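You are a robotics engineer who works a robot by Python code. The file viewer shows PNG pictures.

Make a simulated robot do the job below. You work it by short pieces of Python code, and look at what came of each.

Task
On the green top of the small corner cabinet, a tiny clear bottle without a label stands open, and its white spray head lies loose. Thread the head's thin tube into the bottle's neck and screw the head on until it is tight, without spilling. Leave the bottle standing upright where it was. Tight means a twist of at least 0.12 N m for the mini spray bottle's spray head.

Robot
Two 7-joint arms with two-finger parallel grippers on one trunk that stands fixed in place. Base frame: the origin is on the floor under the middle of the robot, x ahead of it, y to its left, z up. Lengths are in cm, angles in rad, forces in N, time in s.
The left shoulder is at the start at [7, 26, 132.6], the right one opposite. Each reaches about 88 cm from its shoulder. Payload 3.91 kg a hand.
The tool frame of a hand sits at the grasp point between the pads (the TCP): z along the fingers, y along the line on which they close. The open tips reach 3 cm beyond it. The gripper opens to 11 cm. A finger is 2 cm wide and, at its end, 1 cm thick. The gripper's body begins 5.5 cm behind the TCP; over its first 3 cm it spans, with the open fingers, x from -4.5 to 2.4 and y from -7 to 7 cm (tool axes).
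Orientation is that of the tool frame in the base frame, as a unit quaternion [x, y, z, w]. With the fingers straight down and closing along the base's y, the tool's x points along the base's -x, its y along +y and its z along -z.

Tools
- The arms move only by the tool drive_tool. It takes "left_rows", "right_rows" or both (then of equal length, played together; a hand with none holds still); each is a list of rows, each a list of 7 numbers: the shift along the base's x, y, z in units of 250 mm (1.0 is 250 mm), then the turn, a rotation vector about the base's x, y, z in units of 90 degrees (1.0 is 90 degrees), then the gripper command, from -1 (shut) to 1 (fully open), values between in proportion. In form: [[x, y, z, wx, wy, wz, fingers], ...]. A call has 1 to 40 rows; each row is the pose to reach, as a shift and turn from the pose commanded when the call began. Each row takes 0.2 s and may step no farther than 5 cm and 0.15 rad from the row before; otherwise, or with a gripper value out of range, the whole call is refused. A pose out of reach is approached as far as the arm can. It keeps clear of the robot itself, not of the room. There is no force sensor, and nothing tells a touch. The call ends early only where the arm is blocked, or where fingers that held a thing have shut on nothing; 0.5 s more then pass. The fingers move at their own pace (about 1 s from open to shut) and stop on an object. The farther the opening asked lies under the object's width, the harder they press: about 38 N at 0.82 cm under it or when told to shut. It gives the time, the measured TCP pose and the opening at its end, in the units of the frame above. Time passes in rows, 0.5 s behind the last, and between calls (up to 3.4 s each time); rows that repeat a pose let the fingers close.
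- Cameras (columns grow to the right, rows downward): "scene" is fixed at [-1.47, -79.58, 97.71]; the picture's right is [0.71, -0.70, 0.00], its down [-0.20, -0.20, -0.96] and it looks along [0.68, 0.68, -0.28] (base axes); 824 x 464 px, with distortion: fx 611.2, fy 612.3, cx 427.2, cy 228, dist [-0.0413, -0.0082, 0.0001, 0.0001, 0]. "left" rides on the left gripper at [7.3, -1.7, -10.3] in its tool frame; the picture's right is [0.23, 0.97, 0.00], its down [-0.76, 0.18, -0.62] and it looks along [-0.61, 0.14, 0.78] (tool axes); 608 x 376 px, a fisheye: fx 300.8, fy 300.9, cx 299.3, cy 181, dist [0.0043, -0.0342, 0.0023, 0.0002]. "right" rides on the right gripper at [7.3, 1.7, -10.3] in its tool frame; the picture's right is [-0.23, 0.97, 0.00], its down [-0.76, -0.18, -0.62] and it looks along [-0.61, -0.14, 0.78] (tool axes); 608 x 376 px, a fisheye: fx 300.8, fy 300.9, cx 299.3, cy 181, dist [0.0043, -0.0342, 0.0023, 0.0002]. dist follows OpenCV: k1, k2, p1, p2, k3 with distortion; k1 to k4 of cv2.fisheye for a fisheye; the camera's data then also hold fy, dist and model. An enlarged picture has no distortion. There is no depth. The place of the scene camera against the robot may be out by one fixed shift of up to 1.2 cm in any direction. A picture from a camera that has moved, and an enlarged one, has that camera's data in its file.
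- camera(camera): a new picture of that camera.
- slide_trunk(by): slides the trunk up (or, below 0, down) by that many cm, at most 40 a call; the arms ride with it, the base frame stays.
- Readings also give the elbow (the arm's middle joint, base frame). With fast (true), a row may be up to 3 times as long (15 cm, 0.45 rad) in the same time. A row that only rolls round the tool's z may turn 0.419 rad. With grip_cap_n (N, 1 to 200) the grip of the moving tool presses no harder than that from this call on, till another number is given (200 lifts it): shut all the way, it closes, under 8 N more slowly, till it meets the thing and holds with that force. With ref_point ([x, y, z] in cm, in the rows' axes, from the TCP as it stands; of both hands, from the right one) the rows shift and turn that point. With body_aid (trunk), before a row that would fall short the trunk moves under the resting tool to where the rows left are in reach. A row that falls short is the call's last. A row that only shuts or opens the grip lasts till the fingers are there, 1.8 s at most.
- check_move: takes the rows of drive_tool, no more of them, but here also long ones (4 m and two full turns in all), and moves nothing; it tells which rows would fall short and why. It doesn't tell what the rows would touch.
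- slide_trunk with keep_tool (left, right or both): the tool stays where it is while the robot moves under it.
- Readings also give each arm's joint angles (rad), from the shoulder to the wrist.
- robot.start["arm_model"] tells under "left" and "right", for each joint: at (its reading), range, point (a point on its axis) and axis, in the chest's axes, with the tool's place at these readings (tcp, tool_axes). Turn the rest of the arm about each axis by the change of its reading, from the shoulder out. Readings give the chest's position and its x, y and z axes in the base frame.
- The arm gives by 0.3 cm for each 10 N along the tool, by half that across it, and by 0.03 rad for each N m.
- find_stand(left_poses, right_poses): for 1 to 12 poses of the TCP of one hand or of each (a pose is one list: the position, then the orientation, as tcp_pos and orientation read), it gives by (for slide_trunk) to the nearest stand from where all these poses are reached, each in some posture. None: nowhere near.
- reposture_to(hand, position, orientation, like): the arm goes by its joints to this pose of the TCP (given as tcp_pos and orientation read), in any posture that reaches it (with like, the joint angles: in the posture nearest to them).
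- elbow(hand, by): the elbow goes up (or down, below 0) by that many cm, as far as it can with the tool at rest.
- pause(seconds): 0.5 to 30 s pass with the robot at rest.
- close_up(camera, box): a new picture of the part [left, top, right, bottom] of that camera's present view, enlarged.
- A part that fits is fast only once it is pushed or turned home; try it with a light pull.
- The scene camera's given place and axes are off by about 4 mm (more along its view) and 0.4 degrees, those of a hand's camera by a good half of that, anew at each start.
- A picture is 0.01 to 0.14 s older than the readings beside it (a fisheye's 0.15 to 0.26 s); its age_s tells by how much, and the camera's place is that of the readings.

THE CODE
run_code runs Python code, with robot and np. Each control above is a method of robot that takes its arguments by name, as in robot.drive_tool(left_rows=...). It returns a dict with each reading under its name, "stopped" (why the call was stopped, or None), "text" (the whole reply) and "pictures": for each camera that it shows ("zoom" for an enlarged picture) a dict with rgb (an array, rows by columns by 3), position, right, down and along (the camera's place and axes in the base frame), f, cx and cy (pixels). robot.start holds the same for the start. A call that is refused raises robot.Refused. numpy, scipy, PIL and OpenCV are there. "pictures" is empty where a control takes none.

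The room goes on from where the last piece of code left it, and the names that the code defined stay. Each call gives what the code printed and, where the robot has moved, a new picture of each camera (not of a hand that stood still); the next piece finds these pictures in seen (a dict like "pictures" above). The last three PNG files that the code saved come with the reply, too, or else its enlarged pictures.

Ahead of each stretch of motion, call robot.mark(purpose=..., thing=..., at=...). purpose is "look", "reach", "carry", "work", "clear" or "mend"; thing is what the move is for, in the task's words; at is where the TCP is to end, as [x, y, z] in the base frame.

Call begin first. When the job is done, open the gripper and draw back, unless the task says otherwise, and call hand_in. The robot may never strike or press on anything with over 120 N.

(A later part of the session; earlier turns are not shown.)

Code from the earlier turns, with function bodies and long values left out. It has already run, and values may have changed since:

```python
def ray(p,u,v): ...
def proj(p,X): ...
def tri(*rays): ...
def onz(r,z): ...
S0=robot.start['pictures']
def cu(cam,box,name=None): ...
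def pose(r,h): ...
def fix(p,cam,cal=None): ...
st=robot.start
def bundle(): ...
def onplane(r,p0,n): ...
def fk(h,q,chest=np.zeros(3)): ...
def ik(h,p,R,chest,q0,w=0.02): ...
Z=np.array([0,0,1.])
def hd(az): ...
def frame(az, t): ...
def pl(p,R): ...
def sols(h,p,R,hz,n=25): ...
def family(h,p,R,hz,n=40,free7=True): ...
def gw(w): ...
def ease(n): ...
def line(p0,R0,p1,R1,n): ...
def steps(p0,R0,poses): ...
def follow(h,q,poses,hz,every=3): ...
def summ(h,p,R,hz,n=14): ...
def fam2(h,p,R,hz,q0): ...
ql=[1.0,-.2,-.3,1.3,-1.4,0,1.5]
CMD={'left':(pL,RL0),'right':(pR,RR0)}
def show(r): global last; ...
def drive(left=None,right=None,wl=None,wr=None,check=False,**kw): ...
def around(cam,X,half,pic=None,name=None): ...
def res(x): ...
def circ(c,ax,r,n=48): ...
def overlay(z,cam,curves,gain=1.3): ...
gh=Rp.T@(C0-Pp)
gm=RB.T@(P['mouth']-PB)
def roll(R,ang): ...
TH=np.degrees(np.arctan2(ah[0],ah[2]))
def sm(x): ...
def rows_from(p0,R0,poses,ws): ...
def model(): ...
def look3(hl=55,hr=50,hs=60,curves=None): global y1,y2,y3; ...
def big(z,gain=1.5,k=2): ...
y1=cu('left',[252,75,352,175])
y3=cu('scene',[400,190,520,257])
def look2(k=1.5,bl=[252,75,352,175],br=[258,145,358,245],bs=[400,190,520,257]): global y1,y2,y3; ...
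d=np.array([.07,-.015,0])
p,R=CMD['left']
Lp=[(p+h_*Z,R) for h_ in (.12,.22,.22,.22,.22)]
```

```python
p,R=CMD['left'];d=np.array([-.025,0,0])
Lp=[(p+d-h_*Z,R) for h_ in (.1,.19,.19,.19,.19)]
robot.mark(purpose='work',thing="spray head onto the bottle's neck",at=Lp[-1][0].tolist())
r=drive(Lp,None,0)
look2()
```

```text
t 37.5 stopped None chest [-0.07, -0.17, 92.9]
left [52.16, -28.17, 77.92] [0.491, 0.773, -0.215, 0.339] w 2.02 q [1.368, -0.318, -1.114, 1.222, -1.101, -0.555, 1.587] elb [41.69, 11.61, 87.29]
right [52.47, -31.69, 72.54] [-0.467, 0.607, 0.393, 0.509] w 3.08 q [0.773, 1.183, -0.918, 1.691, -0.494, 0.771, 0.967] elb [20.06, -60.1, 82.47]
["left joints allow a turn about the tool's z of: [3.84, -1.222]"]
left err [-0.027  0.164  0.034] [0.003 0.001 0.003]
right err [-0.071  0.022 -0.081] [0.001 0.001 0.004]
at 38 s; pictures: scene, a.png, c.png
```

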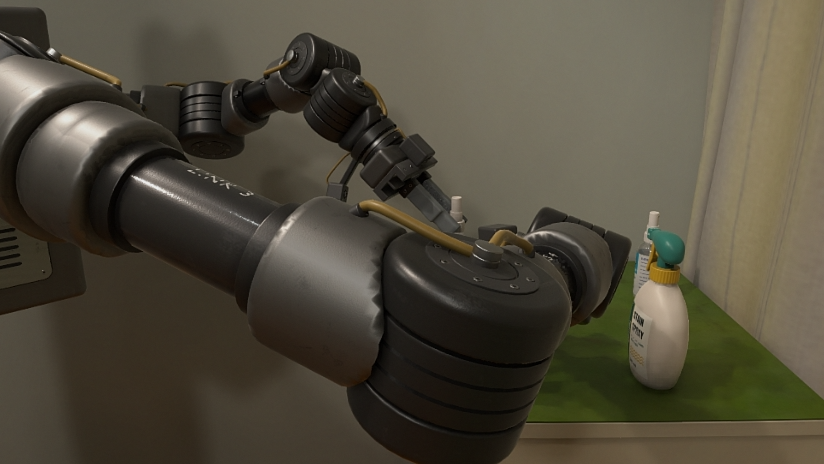

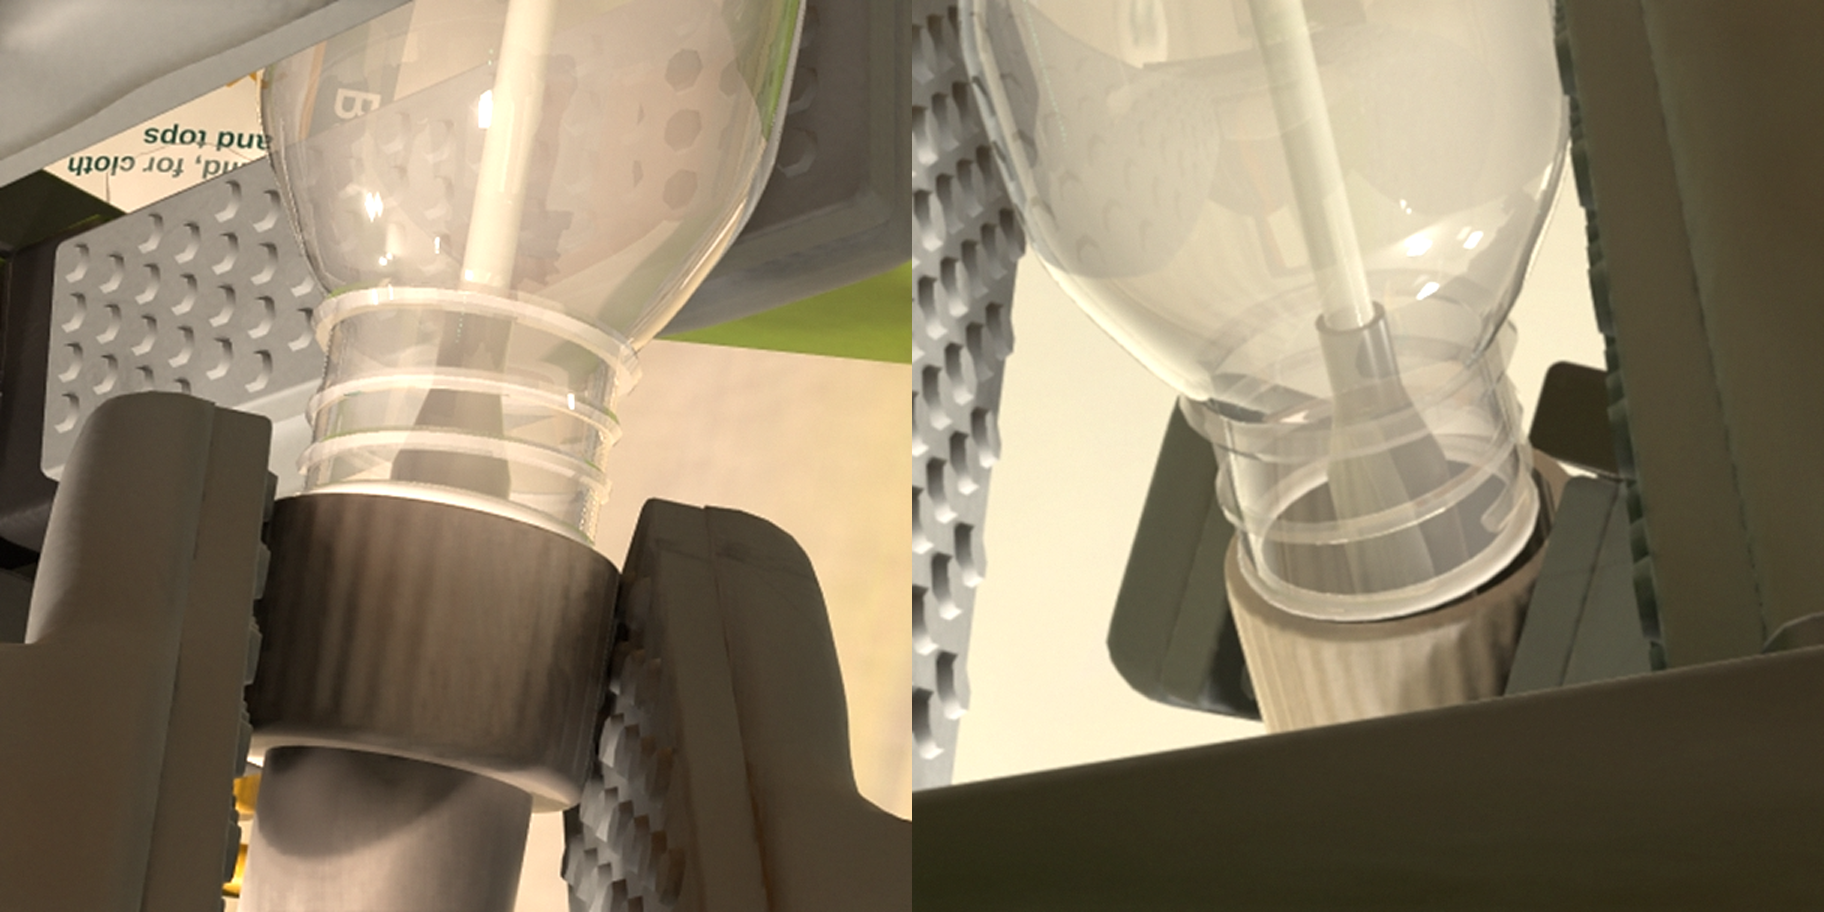

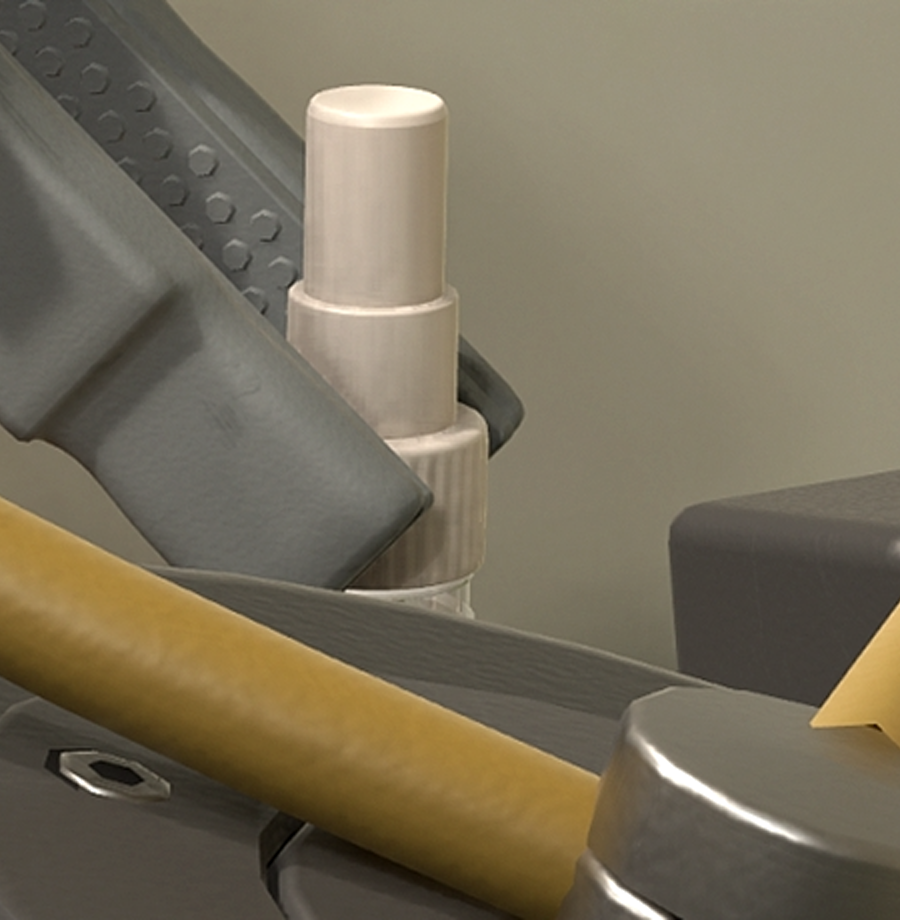

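```python
p,R=CMD['left'];d=np.array([.045,-.045,0])
Lp=[(p+d,R)]*4
robot.mark(purpose='work',thing="spray head onto the bottle's neck",at=Lp[-1][0].tolist())
r=drive(Lp,None,0)
look2()
```

```text
t 38.4 stopped None chest [-0.07, -0.17, 92.9]
left [52.24, -28.36, 77.79] [0.491, 0.773, -0.215, 0.339] w 2.02 q [1.37, -0.319, -1.115, 1.213, -1.096, -0.553, 1.581] elb [41.63, 11.61, 87.42]
right [52.47, -31.71, 72.55] [-0.467, 0.607, 0.392, 0.51] w 3.08 q [0.773, 1.183, -0.918, 1.691, -0.494, 0.771, 0.967] elb [20.06, -60.1, 82.47]
["left joints allow a turn about the tool's z of: [3.84, -1.222]"]
left err [ 0.008  0.019 -0.096] [0.003 0.001 0.003]
right err [-0.071  0.002 -0.071] [ 0.001 -0.001  0.002]
at 38 s; pictures: scene, a.png, c.png
```

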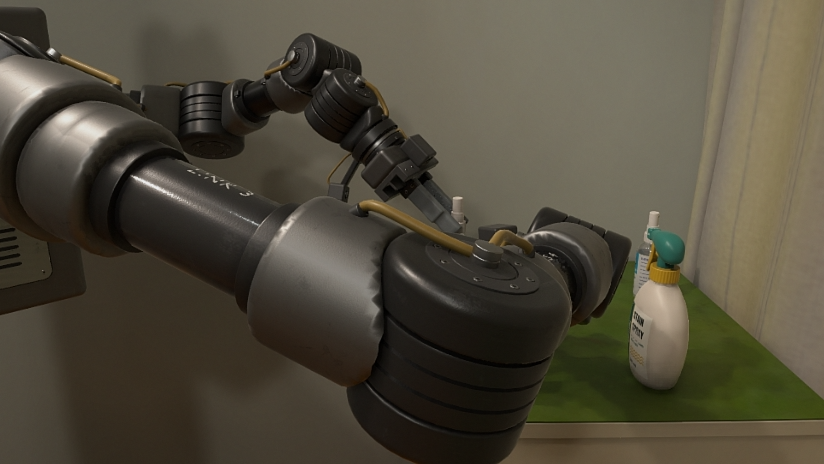

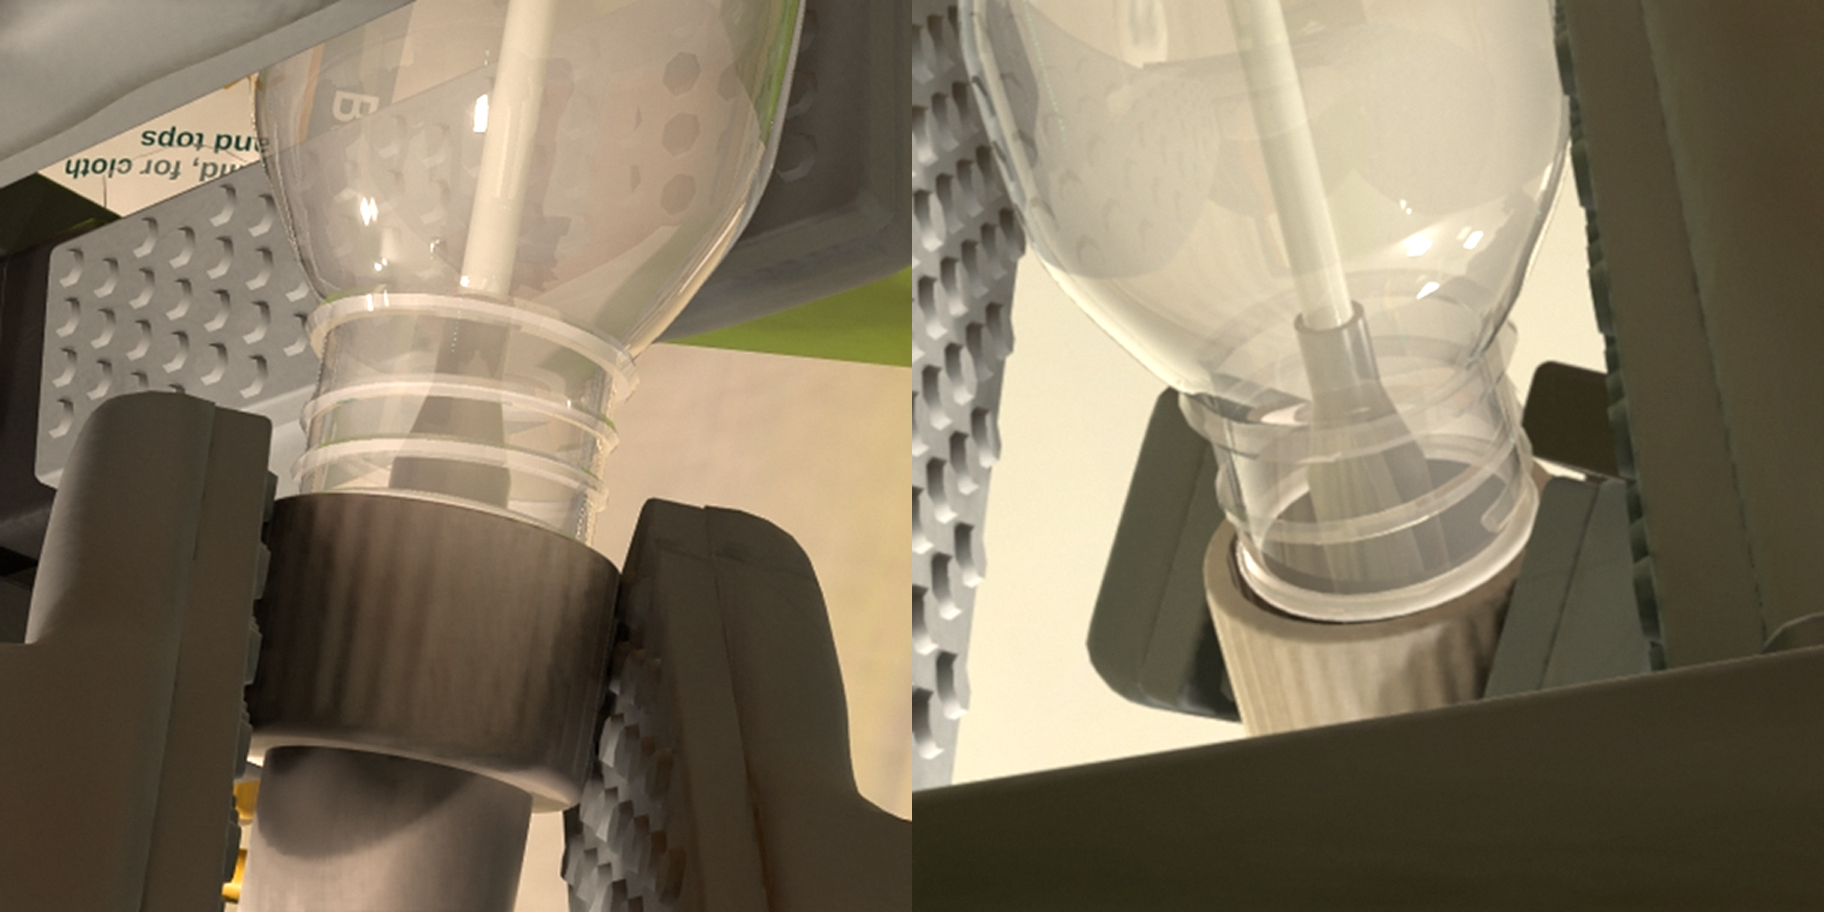

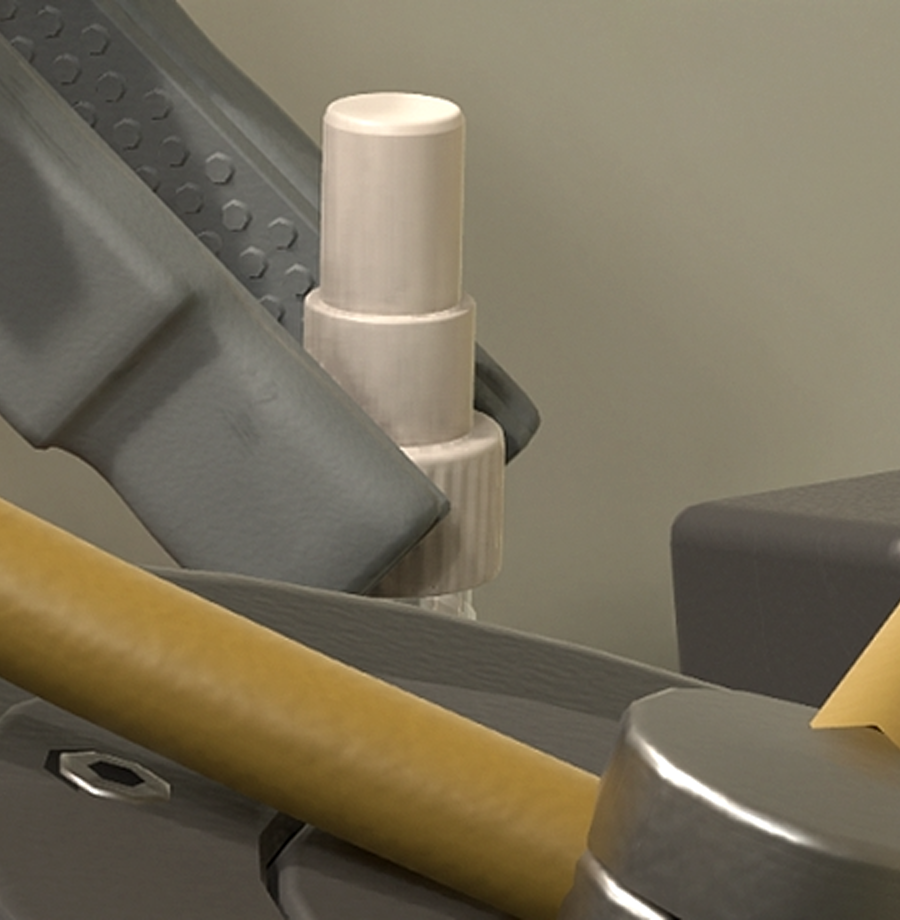

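```python
p,R=CMD['left']
Lp=[(p-h_*Z,R) for h_ in (.1,.22,.34,.42,.42,.42)]
robot.mark(purpose='work',thing="spray head onto the bottle's neck",at=Lp[-1][0].tolist())
r=drive(Lp,None,0)
look2()
```

```text
t 39.7 stopped None chest [-0.08, -0.17, 92.9]
left [52.22, -28.41, 77.43] [0.491, 0.773, -0.215, 0.339] w 2.02 q [1.361, -0.318, -1.119, 1.216, -1.089, -0.557, 1.578] elb [41.64, 11.7, 86.94]
right [52.47, -31.69, 72.54] [-0.467, 0.607, 0.393, 0.509] w 3.08 q [0.773, 1.183, -0.918, 1.691, -0.494, 0.771, 0.967] elb [20.06, -60.1, 82.47]
["left joints allow a turn about the tool's z of: [3.84, -1.222]"]
left err [-0.012 -0.031 -0.036] [0.003 0.001 0.003]
right err [-0.071  0.022 -0.081] [0.001 0.001 0.004]
at 40 s; pictures: scene, left, a.png, c.png
```

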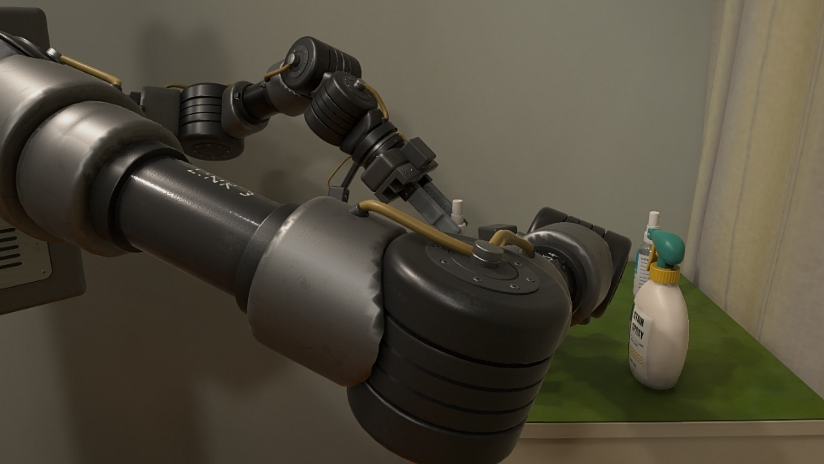

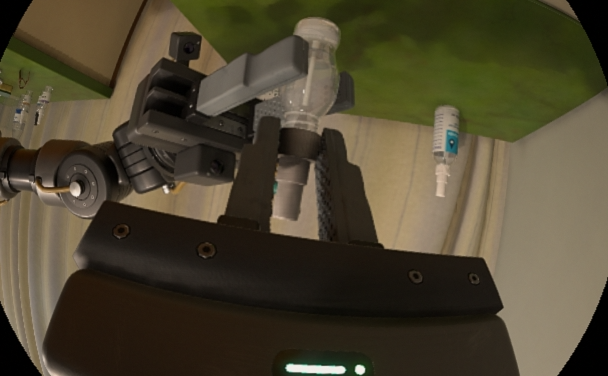

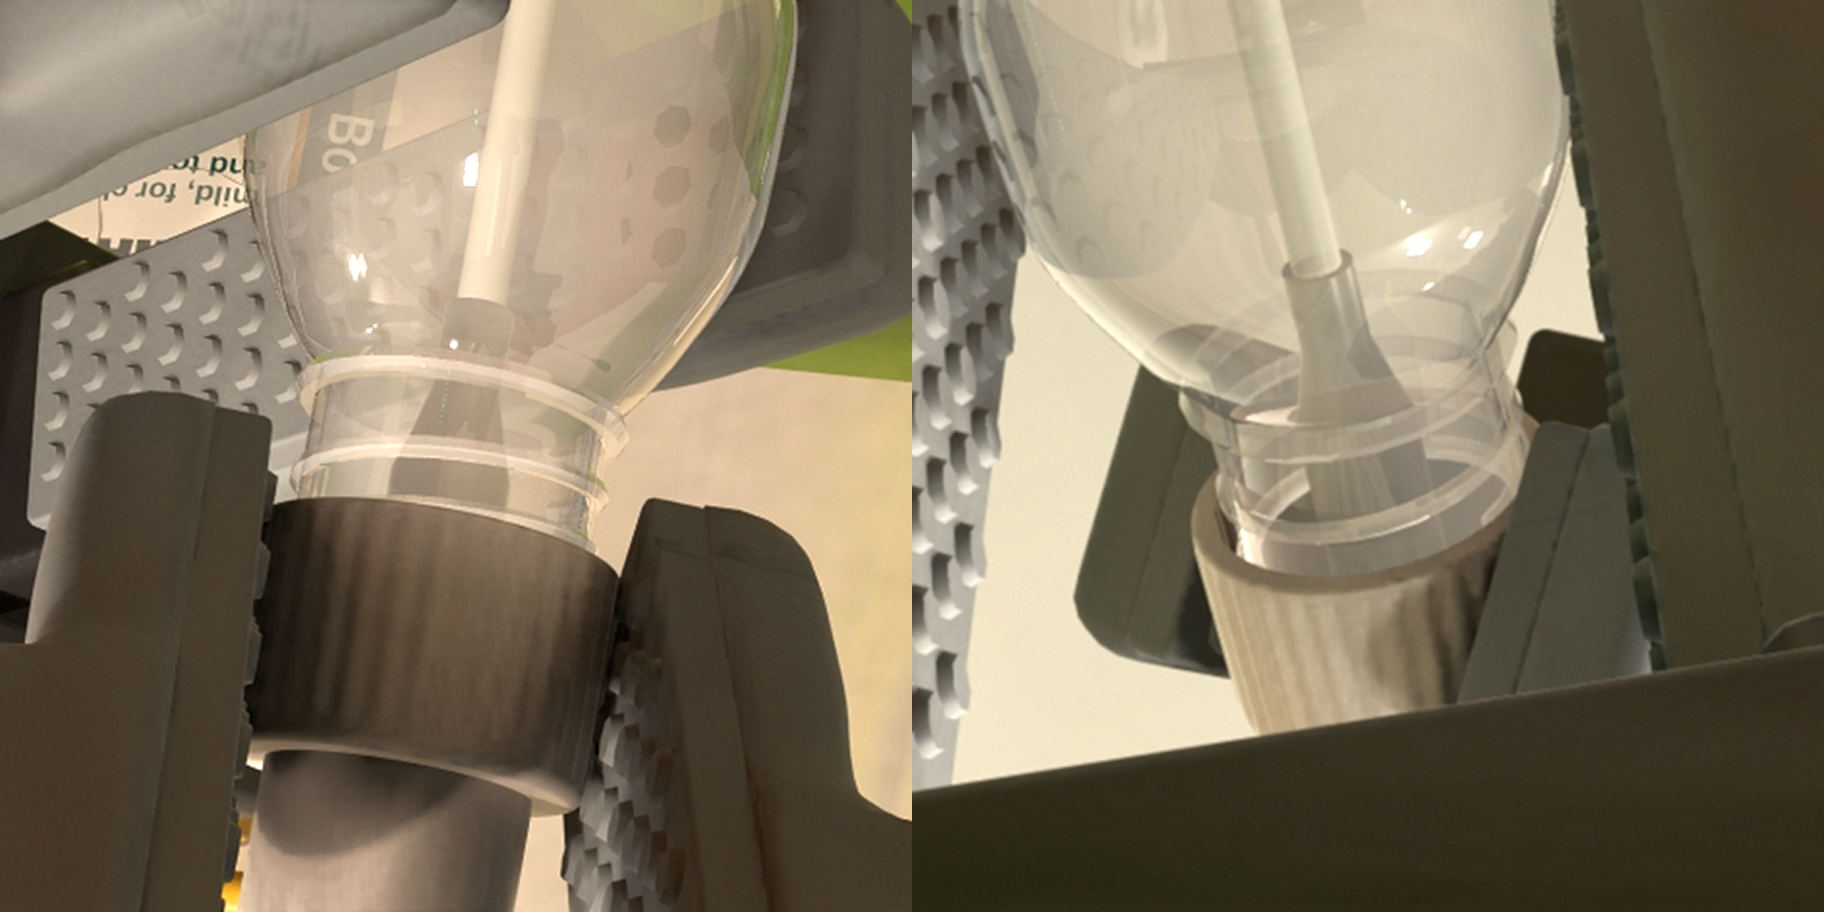

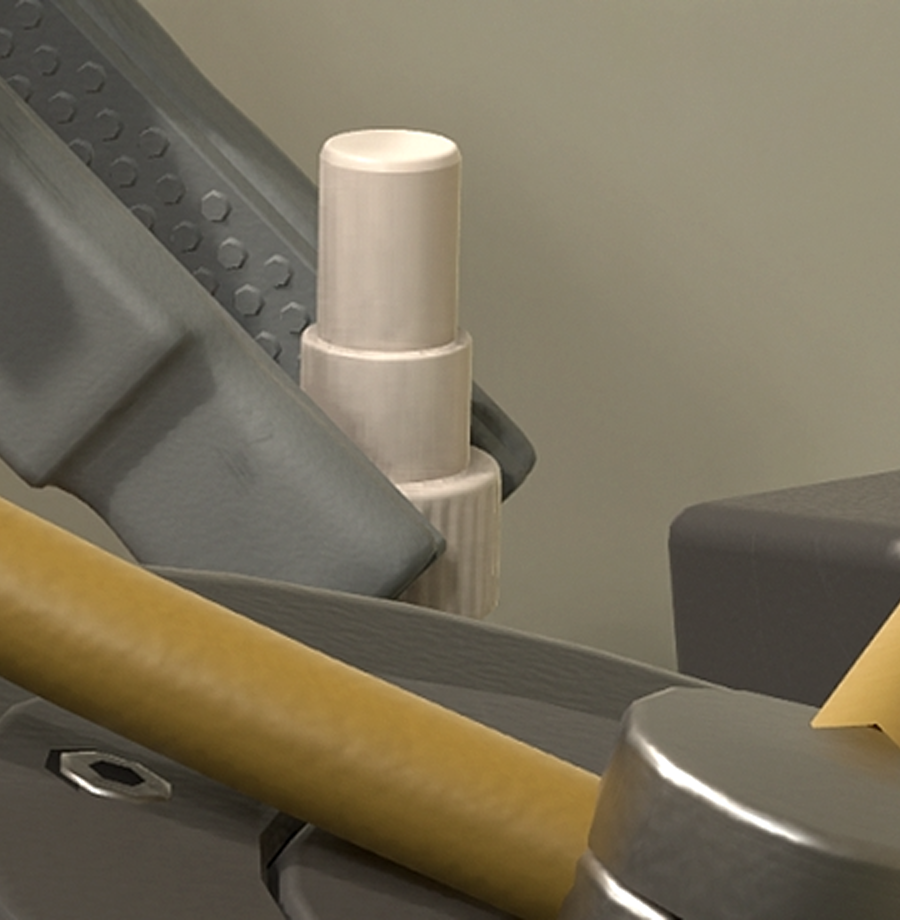

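```python
p,R=CMD['left']
Lp=[(p-h_*Z,R) for h_ in (.1,.2,.3,.3,.3)]
robot.mark(purpose='work',thing="spray head onto the bottle's neck",at=Lp[-1][0].tolist())
r=drive(Lp,None,0)
look2()
```

```text
t 41.0 stopped None chest [-0.01, -0.08, 92.56]
left [52.16, -28.45, 77.23] [0.492, 0.772, -0.217, 0.339] w 2.02 q [1.375, -0.312, -1.14, 1.22, -1.08, -0.538, 1.593] elb [41.91, 11.74, 87.23]
right [52.47, -31.73, 72.51] [-0.467, 0.608, 0.392, 0.509] w 3.08 q [0.777, 1.187, -0.915, 1.695, -0.496, 0.771, 0.972] elb [19.64, -60.15, 82.06]
["left joints allow a turn about the tool's z of: [3.665, -1.222]"]
left err [-0.072 -0.071  0.064] [ 0.     0.002 -0.001]
right err [-0.071 -0.018 -0.111] [-0.001  0.002  0.002]
at 41 s; pictures: scene, a.png, c.png
```

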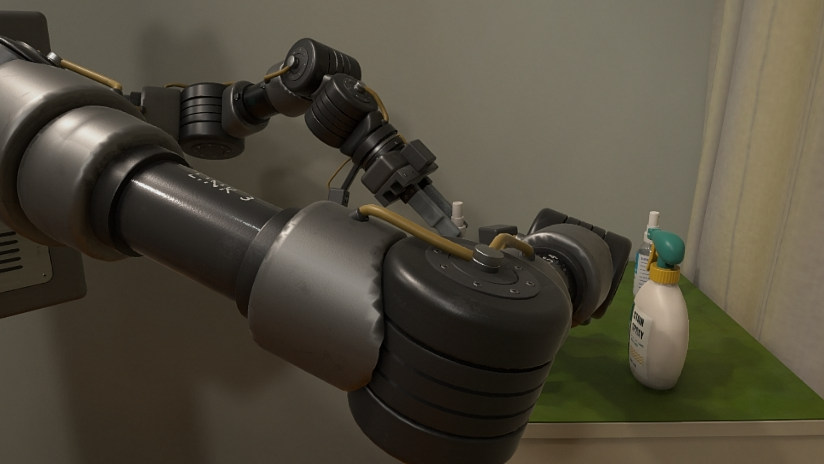

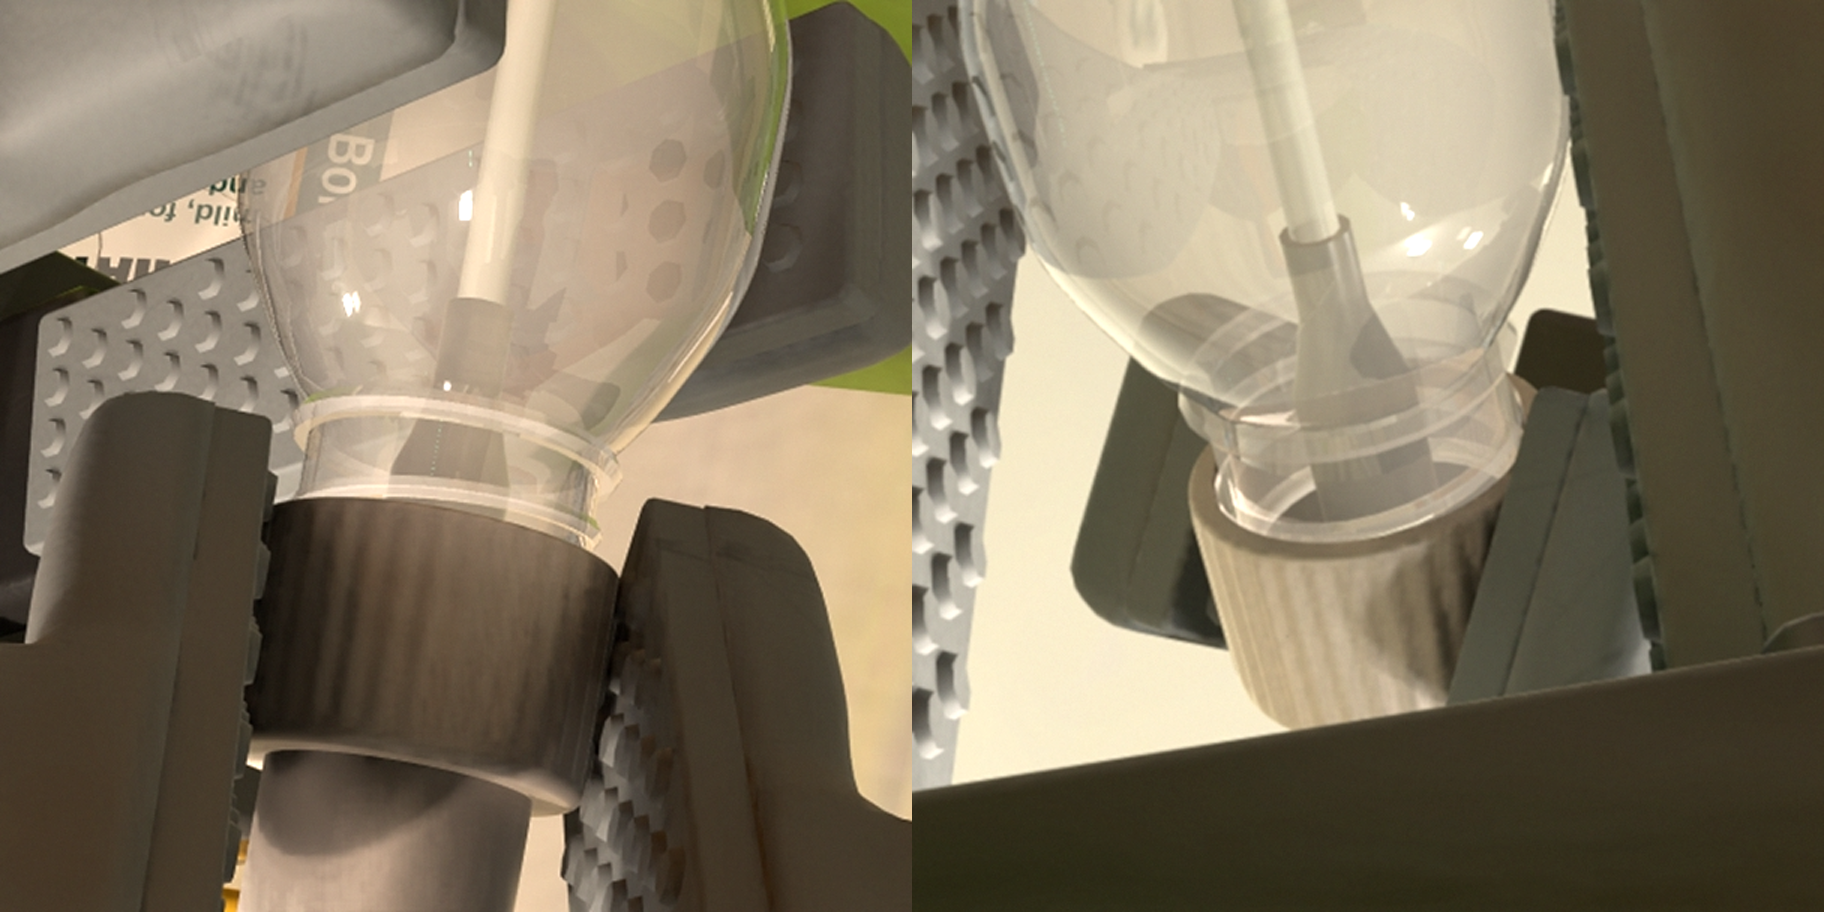

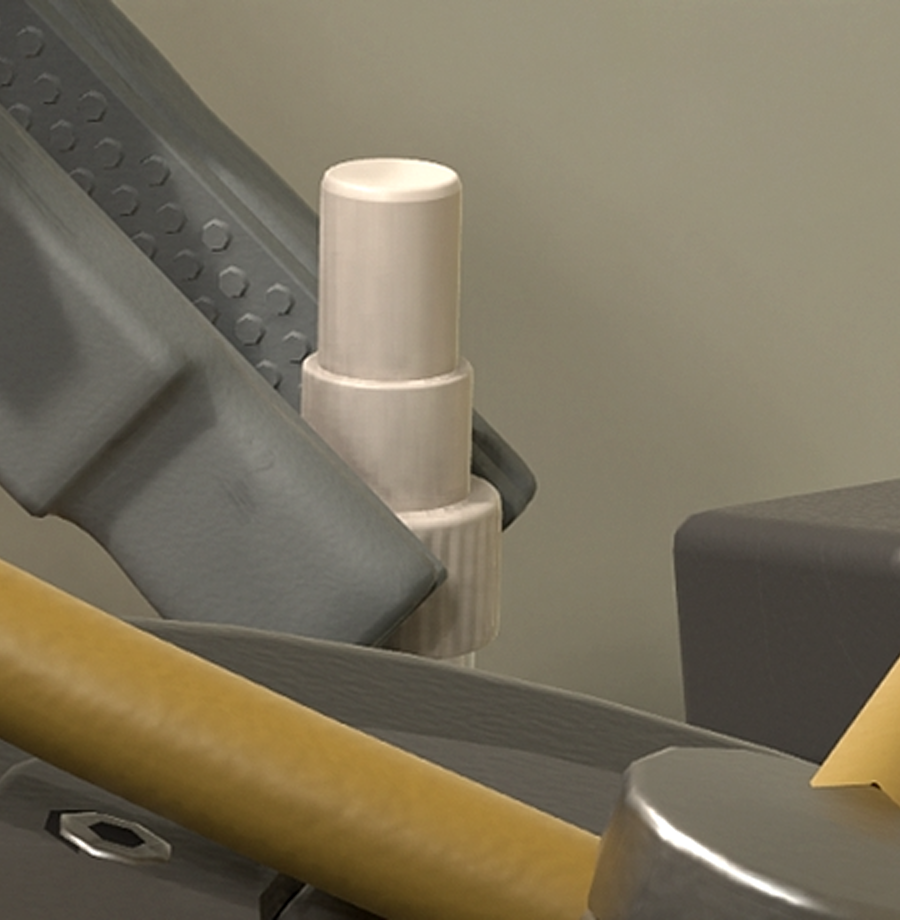

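```python
p,R=CMD['left'];p2,R2=CMD['right']
c0=p+R@gh;m0=p2+R2@gm;print(c0-m0)
M1=np.array([45.5,-11.5,69.]);n=21;Lp=[];Rr=[]
for i in range(n):
    s=np.clip((i-2)/(n-5),0,1);e=sm(s)
    m_=m0+(M1-m0)*[e,e,sm((s-.25)/.75)]
    Rb=frame(255-10*e,170);Rr.append((m_-Rb@gm,Rb))
    Rl=frame(115+15*sm((s-.4)/.6),90+TH*(1-e));Lp.append((m_+(c0-m0)+.1*e*Z-Rl@gh,Rl))
print(steps(*CMD['left'],Lp),steps(*CMD['right'],Rr))
follow('left',last['left_joint angles'],Lp,92.6,2);follow('right',last['right_joint angles'],Rr,92.6)
for i in (8,10,12,14): fam2('left',*Lp[i],92.6,ql)
print([np.round(p2+R2@[8,1.9,-11.3],1).tolist() for p2,R2 in Rr[::2]])
drive(Lp,Rr,5,0,check=True)
```

```text
[ 0.004 -0.035  0.04 ]
(np.float64(1.816820955183528), 0.0829548694085095) (np.float64(2.0290067803098903), 0.016277240582564224)
0 [ 52.2 -28.4  77.2] [ 1.37 -0.31 -1.14  1.22 -1.08 -0.54  1.59] [42. 12. 87.] 0.0
2 [ 52.2 -28.4  77.2] [ 1.37 -0.31 -1.14  1.22 -1.08 -0.54  1.59] [42. 12. 87.] 0.0
4 [ 51.9 -27.6  77.2] [ 1.39 -0.31 -1.13  1.22 -1.13 -0.53  1.63] [42. 12. 88.] 0.0
6 [ 51.2 -25.7  77.4] [ 1.43 -0.32 -1.11  1.22 -1.28 -0.5   1.71] [42. 12. 89.] 0.0
8 [ 50.1 -23.   77.1] [ 1.48 -0.32 -1.11  1.22 -1.44 -0.44  1.81] [42. 11. 91.] 0.0
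10 [ 48.8 -19.9  76.1] [ 1.6  -0.3  -1.28  1.26 -1.47 -0.23  1.97] [42. 12. 95.] 0.0
12 [ 47.5 -16.8  74.7] [ 1.7  -0.29 -1.44  1.3  -1.47 -0.04  2.11] [42. 12. 98.] 0.0
14 [ 46.5 -14.1  73.2] [ 1.76 -0.3  -1.56  1.32 -1.47  0.1   2.23] [42. 12. 99.] 0.0
16 [ 45.8 -12.2  72.1] [ 1.78 -0.3  -1.64  1.32 -1.47  0.2   2.3 ] [ 41.  12. 100.] 0.0
18 [ 45.5 -11.5  71.6] [ 1.78 -0.3  -1.67  1.32 -1.47  0.24  2.33] [ 41.  12. 100.] 0.0
20 [ 45.5 -11.5  71.6] [ 1.78 -0.3  -1.67  1.32 -1.47  0.24  2.33] [ 41.  12. 100.] 0.0
0 [ 52.5 -31.7  72.6] [ 0.77  1.19 -0.91  1.7  -0.49  0.77  0.97] [ 20. -60.  82.] 0.0
3 [ 52.5 -31.5  72.6] [ 0.77  1.19 -0.91  1.71 -0.49  0.76  0.98] [ 20. -60.  82.] 0.0
6 [ 51.3 -28.8  72.6] [ 0.72  1.19 -0.89  1.82 -0.42  0.64  1.03] [ 19. -60.  82.] 0.0
9 [ 49.4 -24.2  71.6] [ 0.65  1.17 -0.89  1.97 -0.34  0.44  1.06] [ 19. -60.  80.] 0.0
12 [ 47.2 -19.   69.4] [ 0.58  1.1  -0.93  2.09 -0.27  0.21  1.02] [ 19. -58.  77.] 0.0
15 [ 45.5 -14.8  67.1] [ 0.51  1.01 -0.96  2.16 -0.23  0.04  0.95] [ 20. -57.  74.] 0.0
18 [ 44.8 -13.1  66.1] [ 0.49  0.97 -0.98  2.17 -0.21 -0.02  0.91] [ 20. -56.  73.] 0.0
20 [ 44.8 -13.1  66.1] [ 0.49  0.97 -0.98  2.17 -0.21 -0.02  0.91] [ 20. -56.  73.] 0.0
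   x+y 45..56 [42.28 12.09 92.28  1.53 -0.3  -1.2   1.24 -1.37 -0.36  1.85] 
              [ 35.47   9.18 111.16   2.2   -0.4   -2.25   1.45  -0.28   0.22   2.57]
   x+y 44..55 [42.31 12.54 95.83  1.64 -0.28 -1.35  1.28 -1.41 -0.17  2.  ] 
              [ 34.93   9.21 112.     2.23  -0.4   -2.25   1.48  -0.36   0.34   2.59]
   x+y 47..54 [41.91 12.46 98.63  1.74 -0.28 -1.5   1.32 -1.41  0.01  2.14] 
              [ 36.87  10.51 110.09   2.14  -0.35  -2.1    1.48  -0.68   0.39   2.51]
   x+y 47..53 [ 41.32  12.13 100.86   1.81  -0.29  -1.65   1.35  -1.37   0.18   2.27] 
              [ 37.06  10.19 109.46   2.13  -0.36  -2.1    1.48  -0.78   0.47   2.55]
[[47.5, -43.3, 66.7], [47.5, -43.3, 66.7], [47.0, -42.5, 66.7], [45.9, -40.3, 66.7], [44.4, -37.1, 66.2], [42.6, -33.5, 65.0], [40.8, -29.9, 63.5], [39.2, -26.7, 61.9], [38.2, -24.5, 60.7], [37.7, -23.6, 60.2], [37.7, -23.6, 60.2]]
every row is in reach
at 41 s; pictures: scene
```

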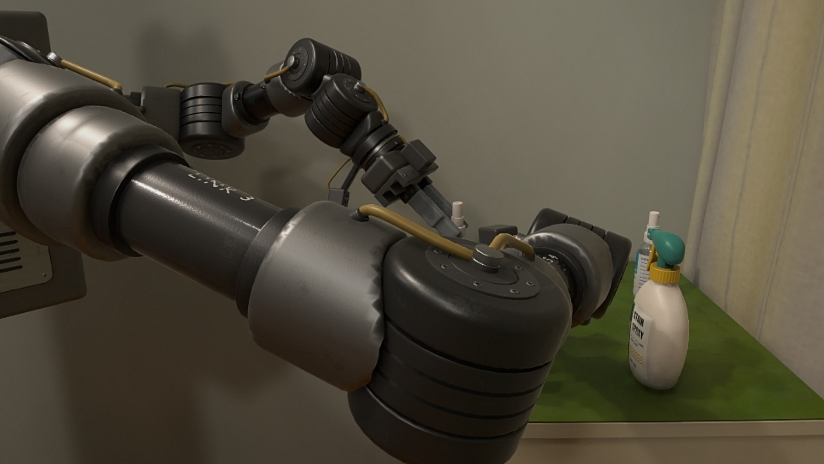

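```python
Lp=[(p+.35*np.sin(np.pi*np.clip((i-2)/(n-5),0,1))*Z,R) for i,(p,R) in enumerate(Lp)][1:];Rr=Rr[1:]
robot.mark(purpose='reach',thing="spray head's collar, from above for screwing",at=Lp[-1][0].tolist())
r=drive(Lp,Rr,5,0)
u,v=proj(fix(S0['scene'],'scene'),M1);print(u,v);BS=[u-60,v-36,u+60,v+31]
look2(bl=[235,75,365,215],bs=BS)
```

```text
t 45.8 stopped None chest [-0.01, -0.08, 92.59]
left [45.42, -11.39, 71.6] [0.422, 0.907, -0.002, 0.0] w 5.05 q [1.862, -0.302, -1.778, 1.372, -1.33, 0.33, 2.382] elb [40.64, 11.86, 102.22]
right [44.67, -13.02, 66.08] [-0.411, 0.647, 0.345, 0.542] w 3.08 q [0.494, 0.965, -0.995, 2.176, -0.195, -0.031, 0.909] elb [19.78, -55.63, 72.47]
["left joints allow a turn about the tool's z of: [2.269, -0.524]", "right joints allow a turn about the tool's z of: [2.094, -3.84]"]
left err [-0.061  0.118  0.015] [-0.004  0.002  0.002]
right err [-0.081  0.087 -0.041] [-0.001  0.001 -0.002]
324.1583040333777 260.308517502809
at 46 s; pictures: scene, right, left, a.png, c.png
```

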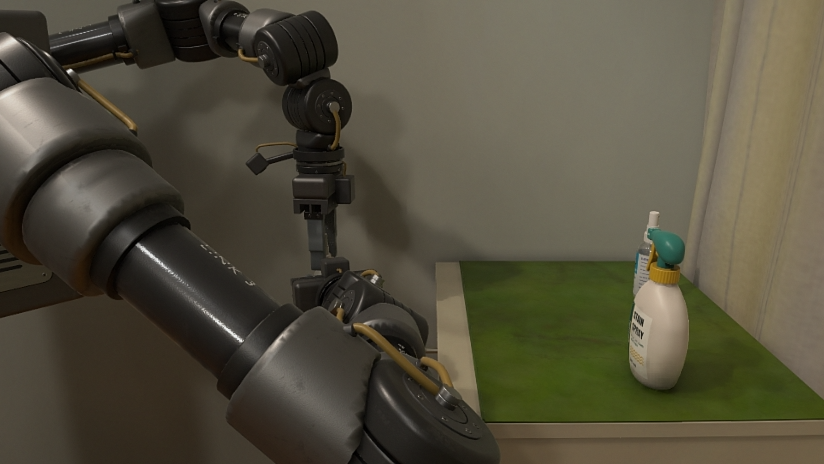

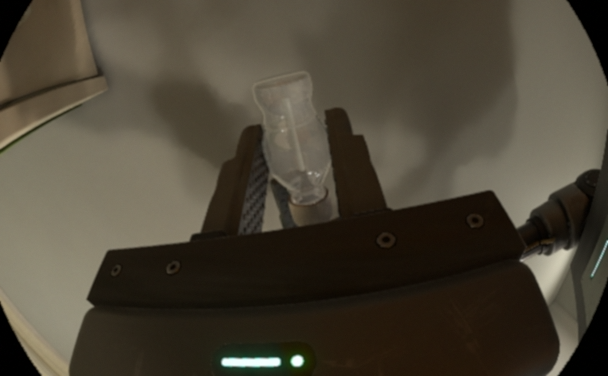

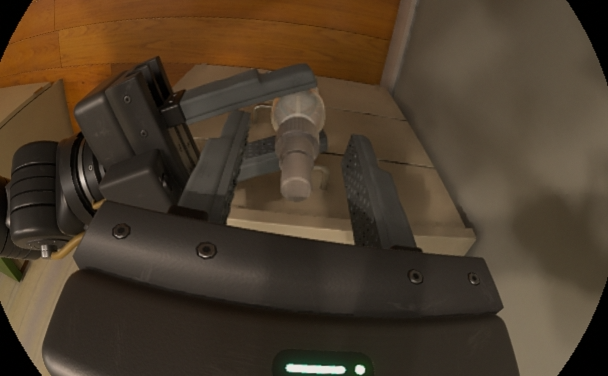

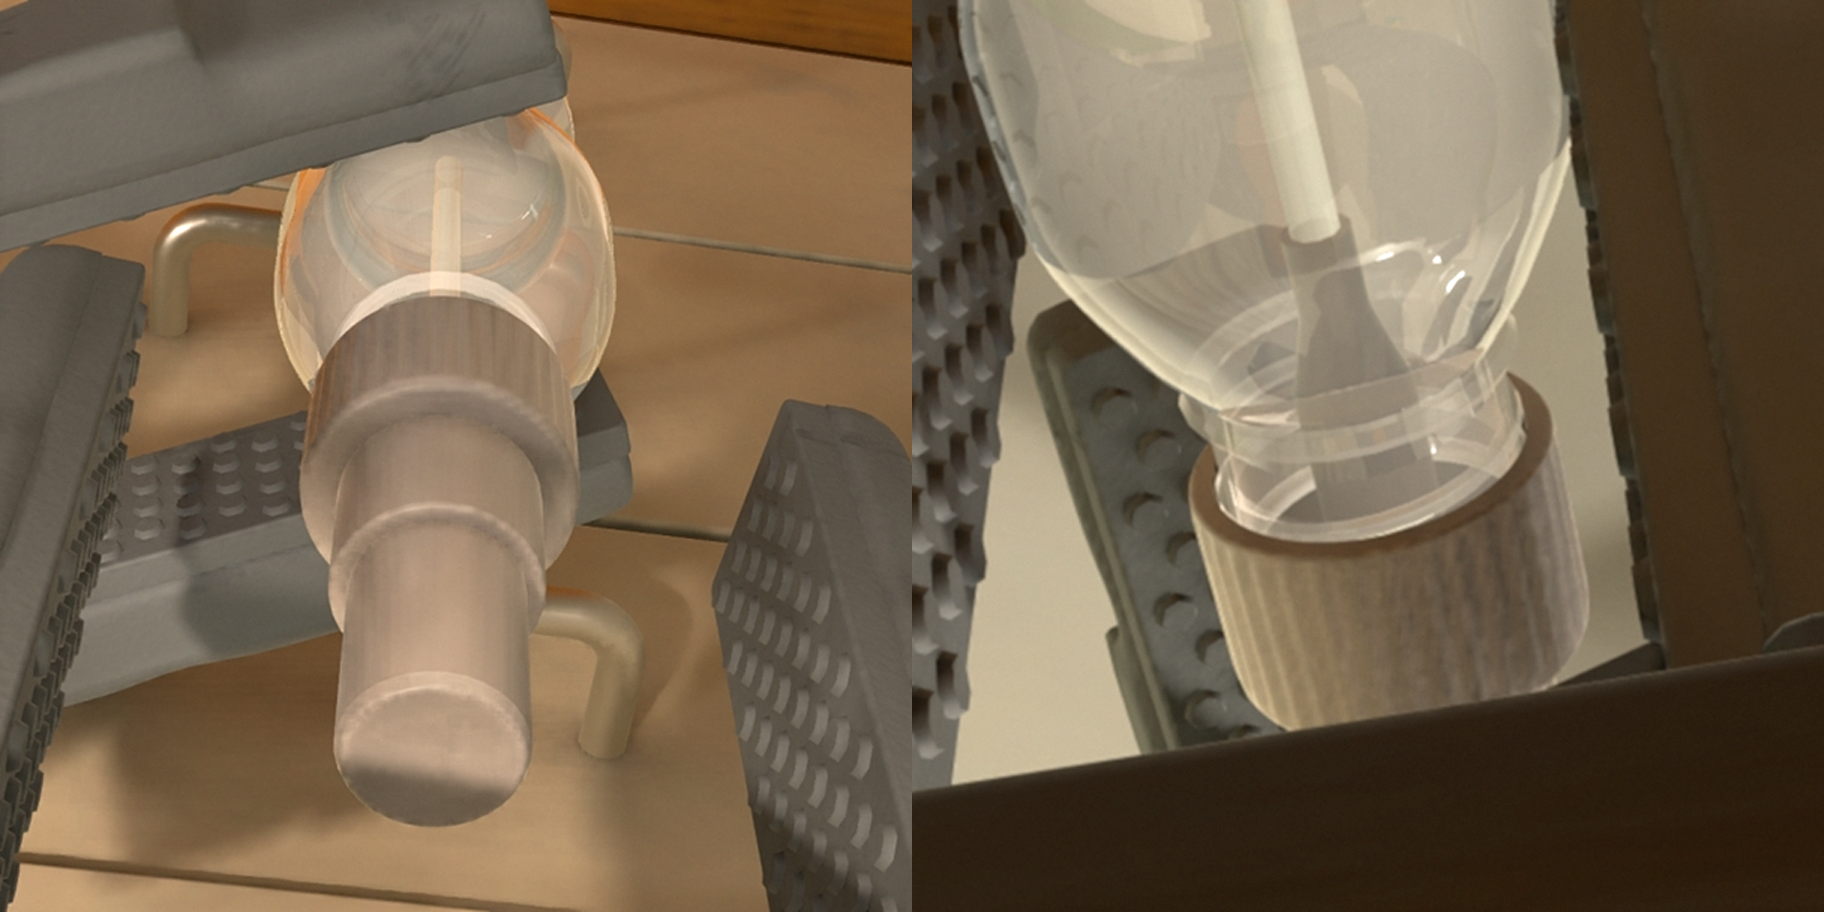

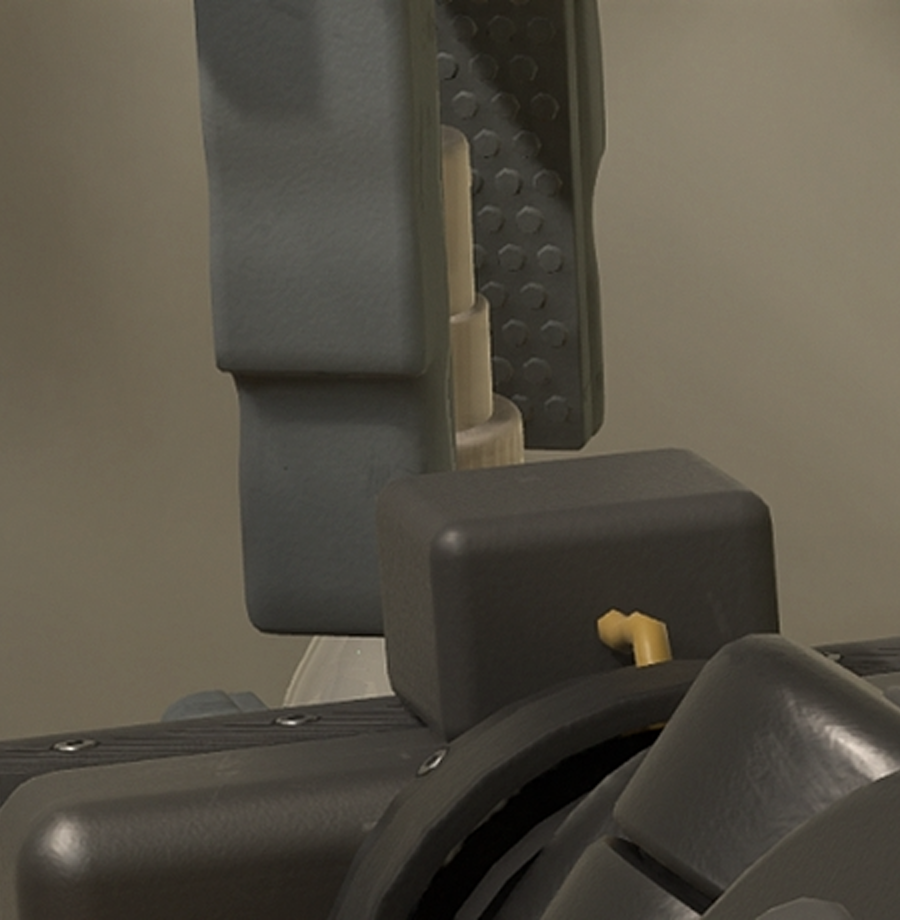

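```python
def toolcam(z,h):
    # the picture's camera in the tool frame, from the start calibration
    f=fix(S0[h],h);t,R=pose(st,h);q=dict(z)
    q['position']=R.T@(f['position']-t)
    for k in ('right','down','along'): q[k]=R.T@f[k]
    return q
tc=toolcam(y1,'left')
print('finger corners pred',(proj(tc,[[.98,-2.59,2.96],[.98,2.59,2.96],[-.98,2.59,2.96]])*1.5).round())
for nm,uv,wpx,dia in (('top',(433,752),196,1.25),('collar top',(440,485),279,2.16),('mid',(437,590),216,1.55)):
    o,d=ray(tc,uv[0]/1.5,uv[1]/1.5);D=dia*tc['f']/(wpx/1.5)/(d@tc['along']);print(nm,o+d*D)
for nm,uv,z_ in (('top',(433,752),-1.25),('collar top',(440,485),1.75),('tip',(449,160),8.25)):
    print(nm,onz(ray(tc,uv[0]/1.5,uv[1]/1.5),z_))
fs=fix(y3,'scene');p,R=CMD['left']
print('scene pred',(proj(fs,[p+R@[sx*.98,sy*2.59,2.96] for sx in (1,-1) for sy in (1,-1)])*2-[400,0]).round())
print('collar edge pred',(proj(fs,[p+R@[0,0,1.75]+1.08*hd(-34.6),p+R@[0,0,-1.25]+.625*hd(-34.6)])*2-[400,0]).round())
drive([(p,roll(R,.3*i)) for i in range(1,18)],None,0,check=True)
```

```text
finger corners pred [[147. 262.]
 [785. 397.]
 [710. 590.]]
top [ 0.153 -0.106 -1.266]
collar top [ 0.141 -0.077  1.965]
mid [ 0.109 -0.083  0.596]
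top [ 0.14  -0.103 -1.25 ]
collar top [ 0.272 -0.105  1.75 ]
tip [ 0.187 -0.029  8.25 ]
scene pred [[400. 450.]
 [268. 613.]
 [580. 456.]
 [458. 619.]]
collar edge pred [[528. 416.]
 [471. 141.]]
every row is in reach
at 46 s; pictures: scene
```

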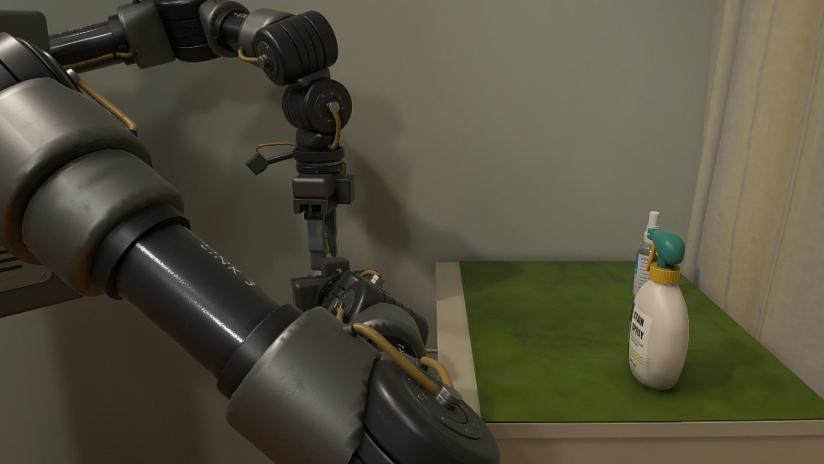

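```python
def refpics(): return cu('right',[30,30,130,130]),cu('right',[258,145,358,245]),cu('scene',[280,245,440,335])
REF0=refpics()
p,R=CMD['left'];Rs0=R.copy();Ps0=p+R@[.1,-.08,.15]
PITCH=.32
def stroke(p0,R0,angs,press=.1): return [(p0-Z*(press*min(1,(i+1)/2)+PITCH*t/(2*np.pi)),roll(R0,t)) for i,t in enumerate(angs)]
angs=5.1*ease(17)
Lp=[(Ps0,Rs0)]*3+stroke(Ps0,Rs0,angs);Lp.append(Lp[-1])
print(steps(*CMD['left'],Lp))
robot.mark(purpose='work',thing="screw the spray head on",at=Lp[-1][0].tolist())
r=drive(Lp,None,[3.2]+[0]*(len(Lp)-1),grip_cap_n=14)
look2(bl=[235,75,365,215],bs=BS)
```

```text
(np.float64(0.1972308292331668), 0.3400000000000007)
t 52.2 stopped None chest [-0.02, -0.07, 92.55]
left [45.45, -11.54, 71.03] [-0.155, 0.988, 0.003, 0.003] w 2.06 q [2.077, -0.365, -2.1, 1.473, -0.892, 0.531, -2.505] elb [37.98, 10.04, 108.0]
right [44.68, -13.05, 66.03] [-0.41, 0.647, 0.344, 0.543] w 3.07 q [0.494, 0.965, -0.995, 2.176, -0.194, -0.031, 0.908] elb [19.78, -55.63, 72.47]
["left joints allow a turn about the tool's z of: [0.175, -5.76]"]
left err [ 0.094 -0.057 -0.045] [ 0.007 -0.005  0.001]
right err [-0.071  0.057 -0.091] [ 0.    -0.    -0.005]
at 52 s; pictures: scene, left, a.png, c.png
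```

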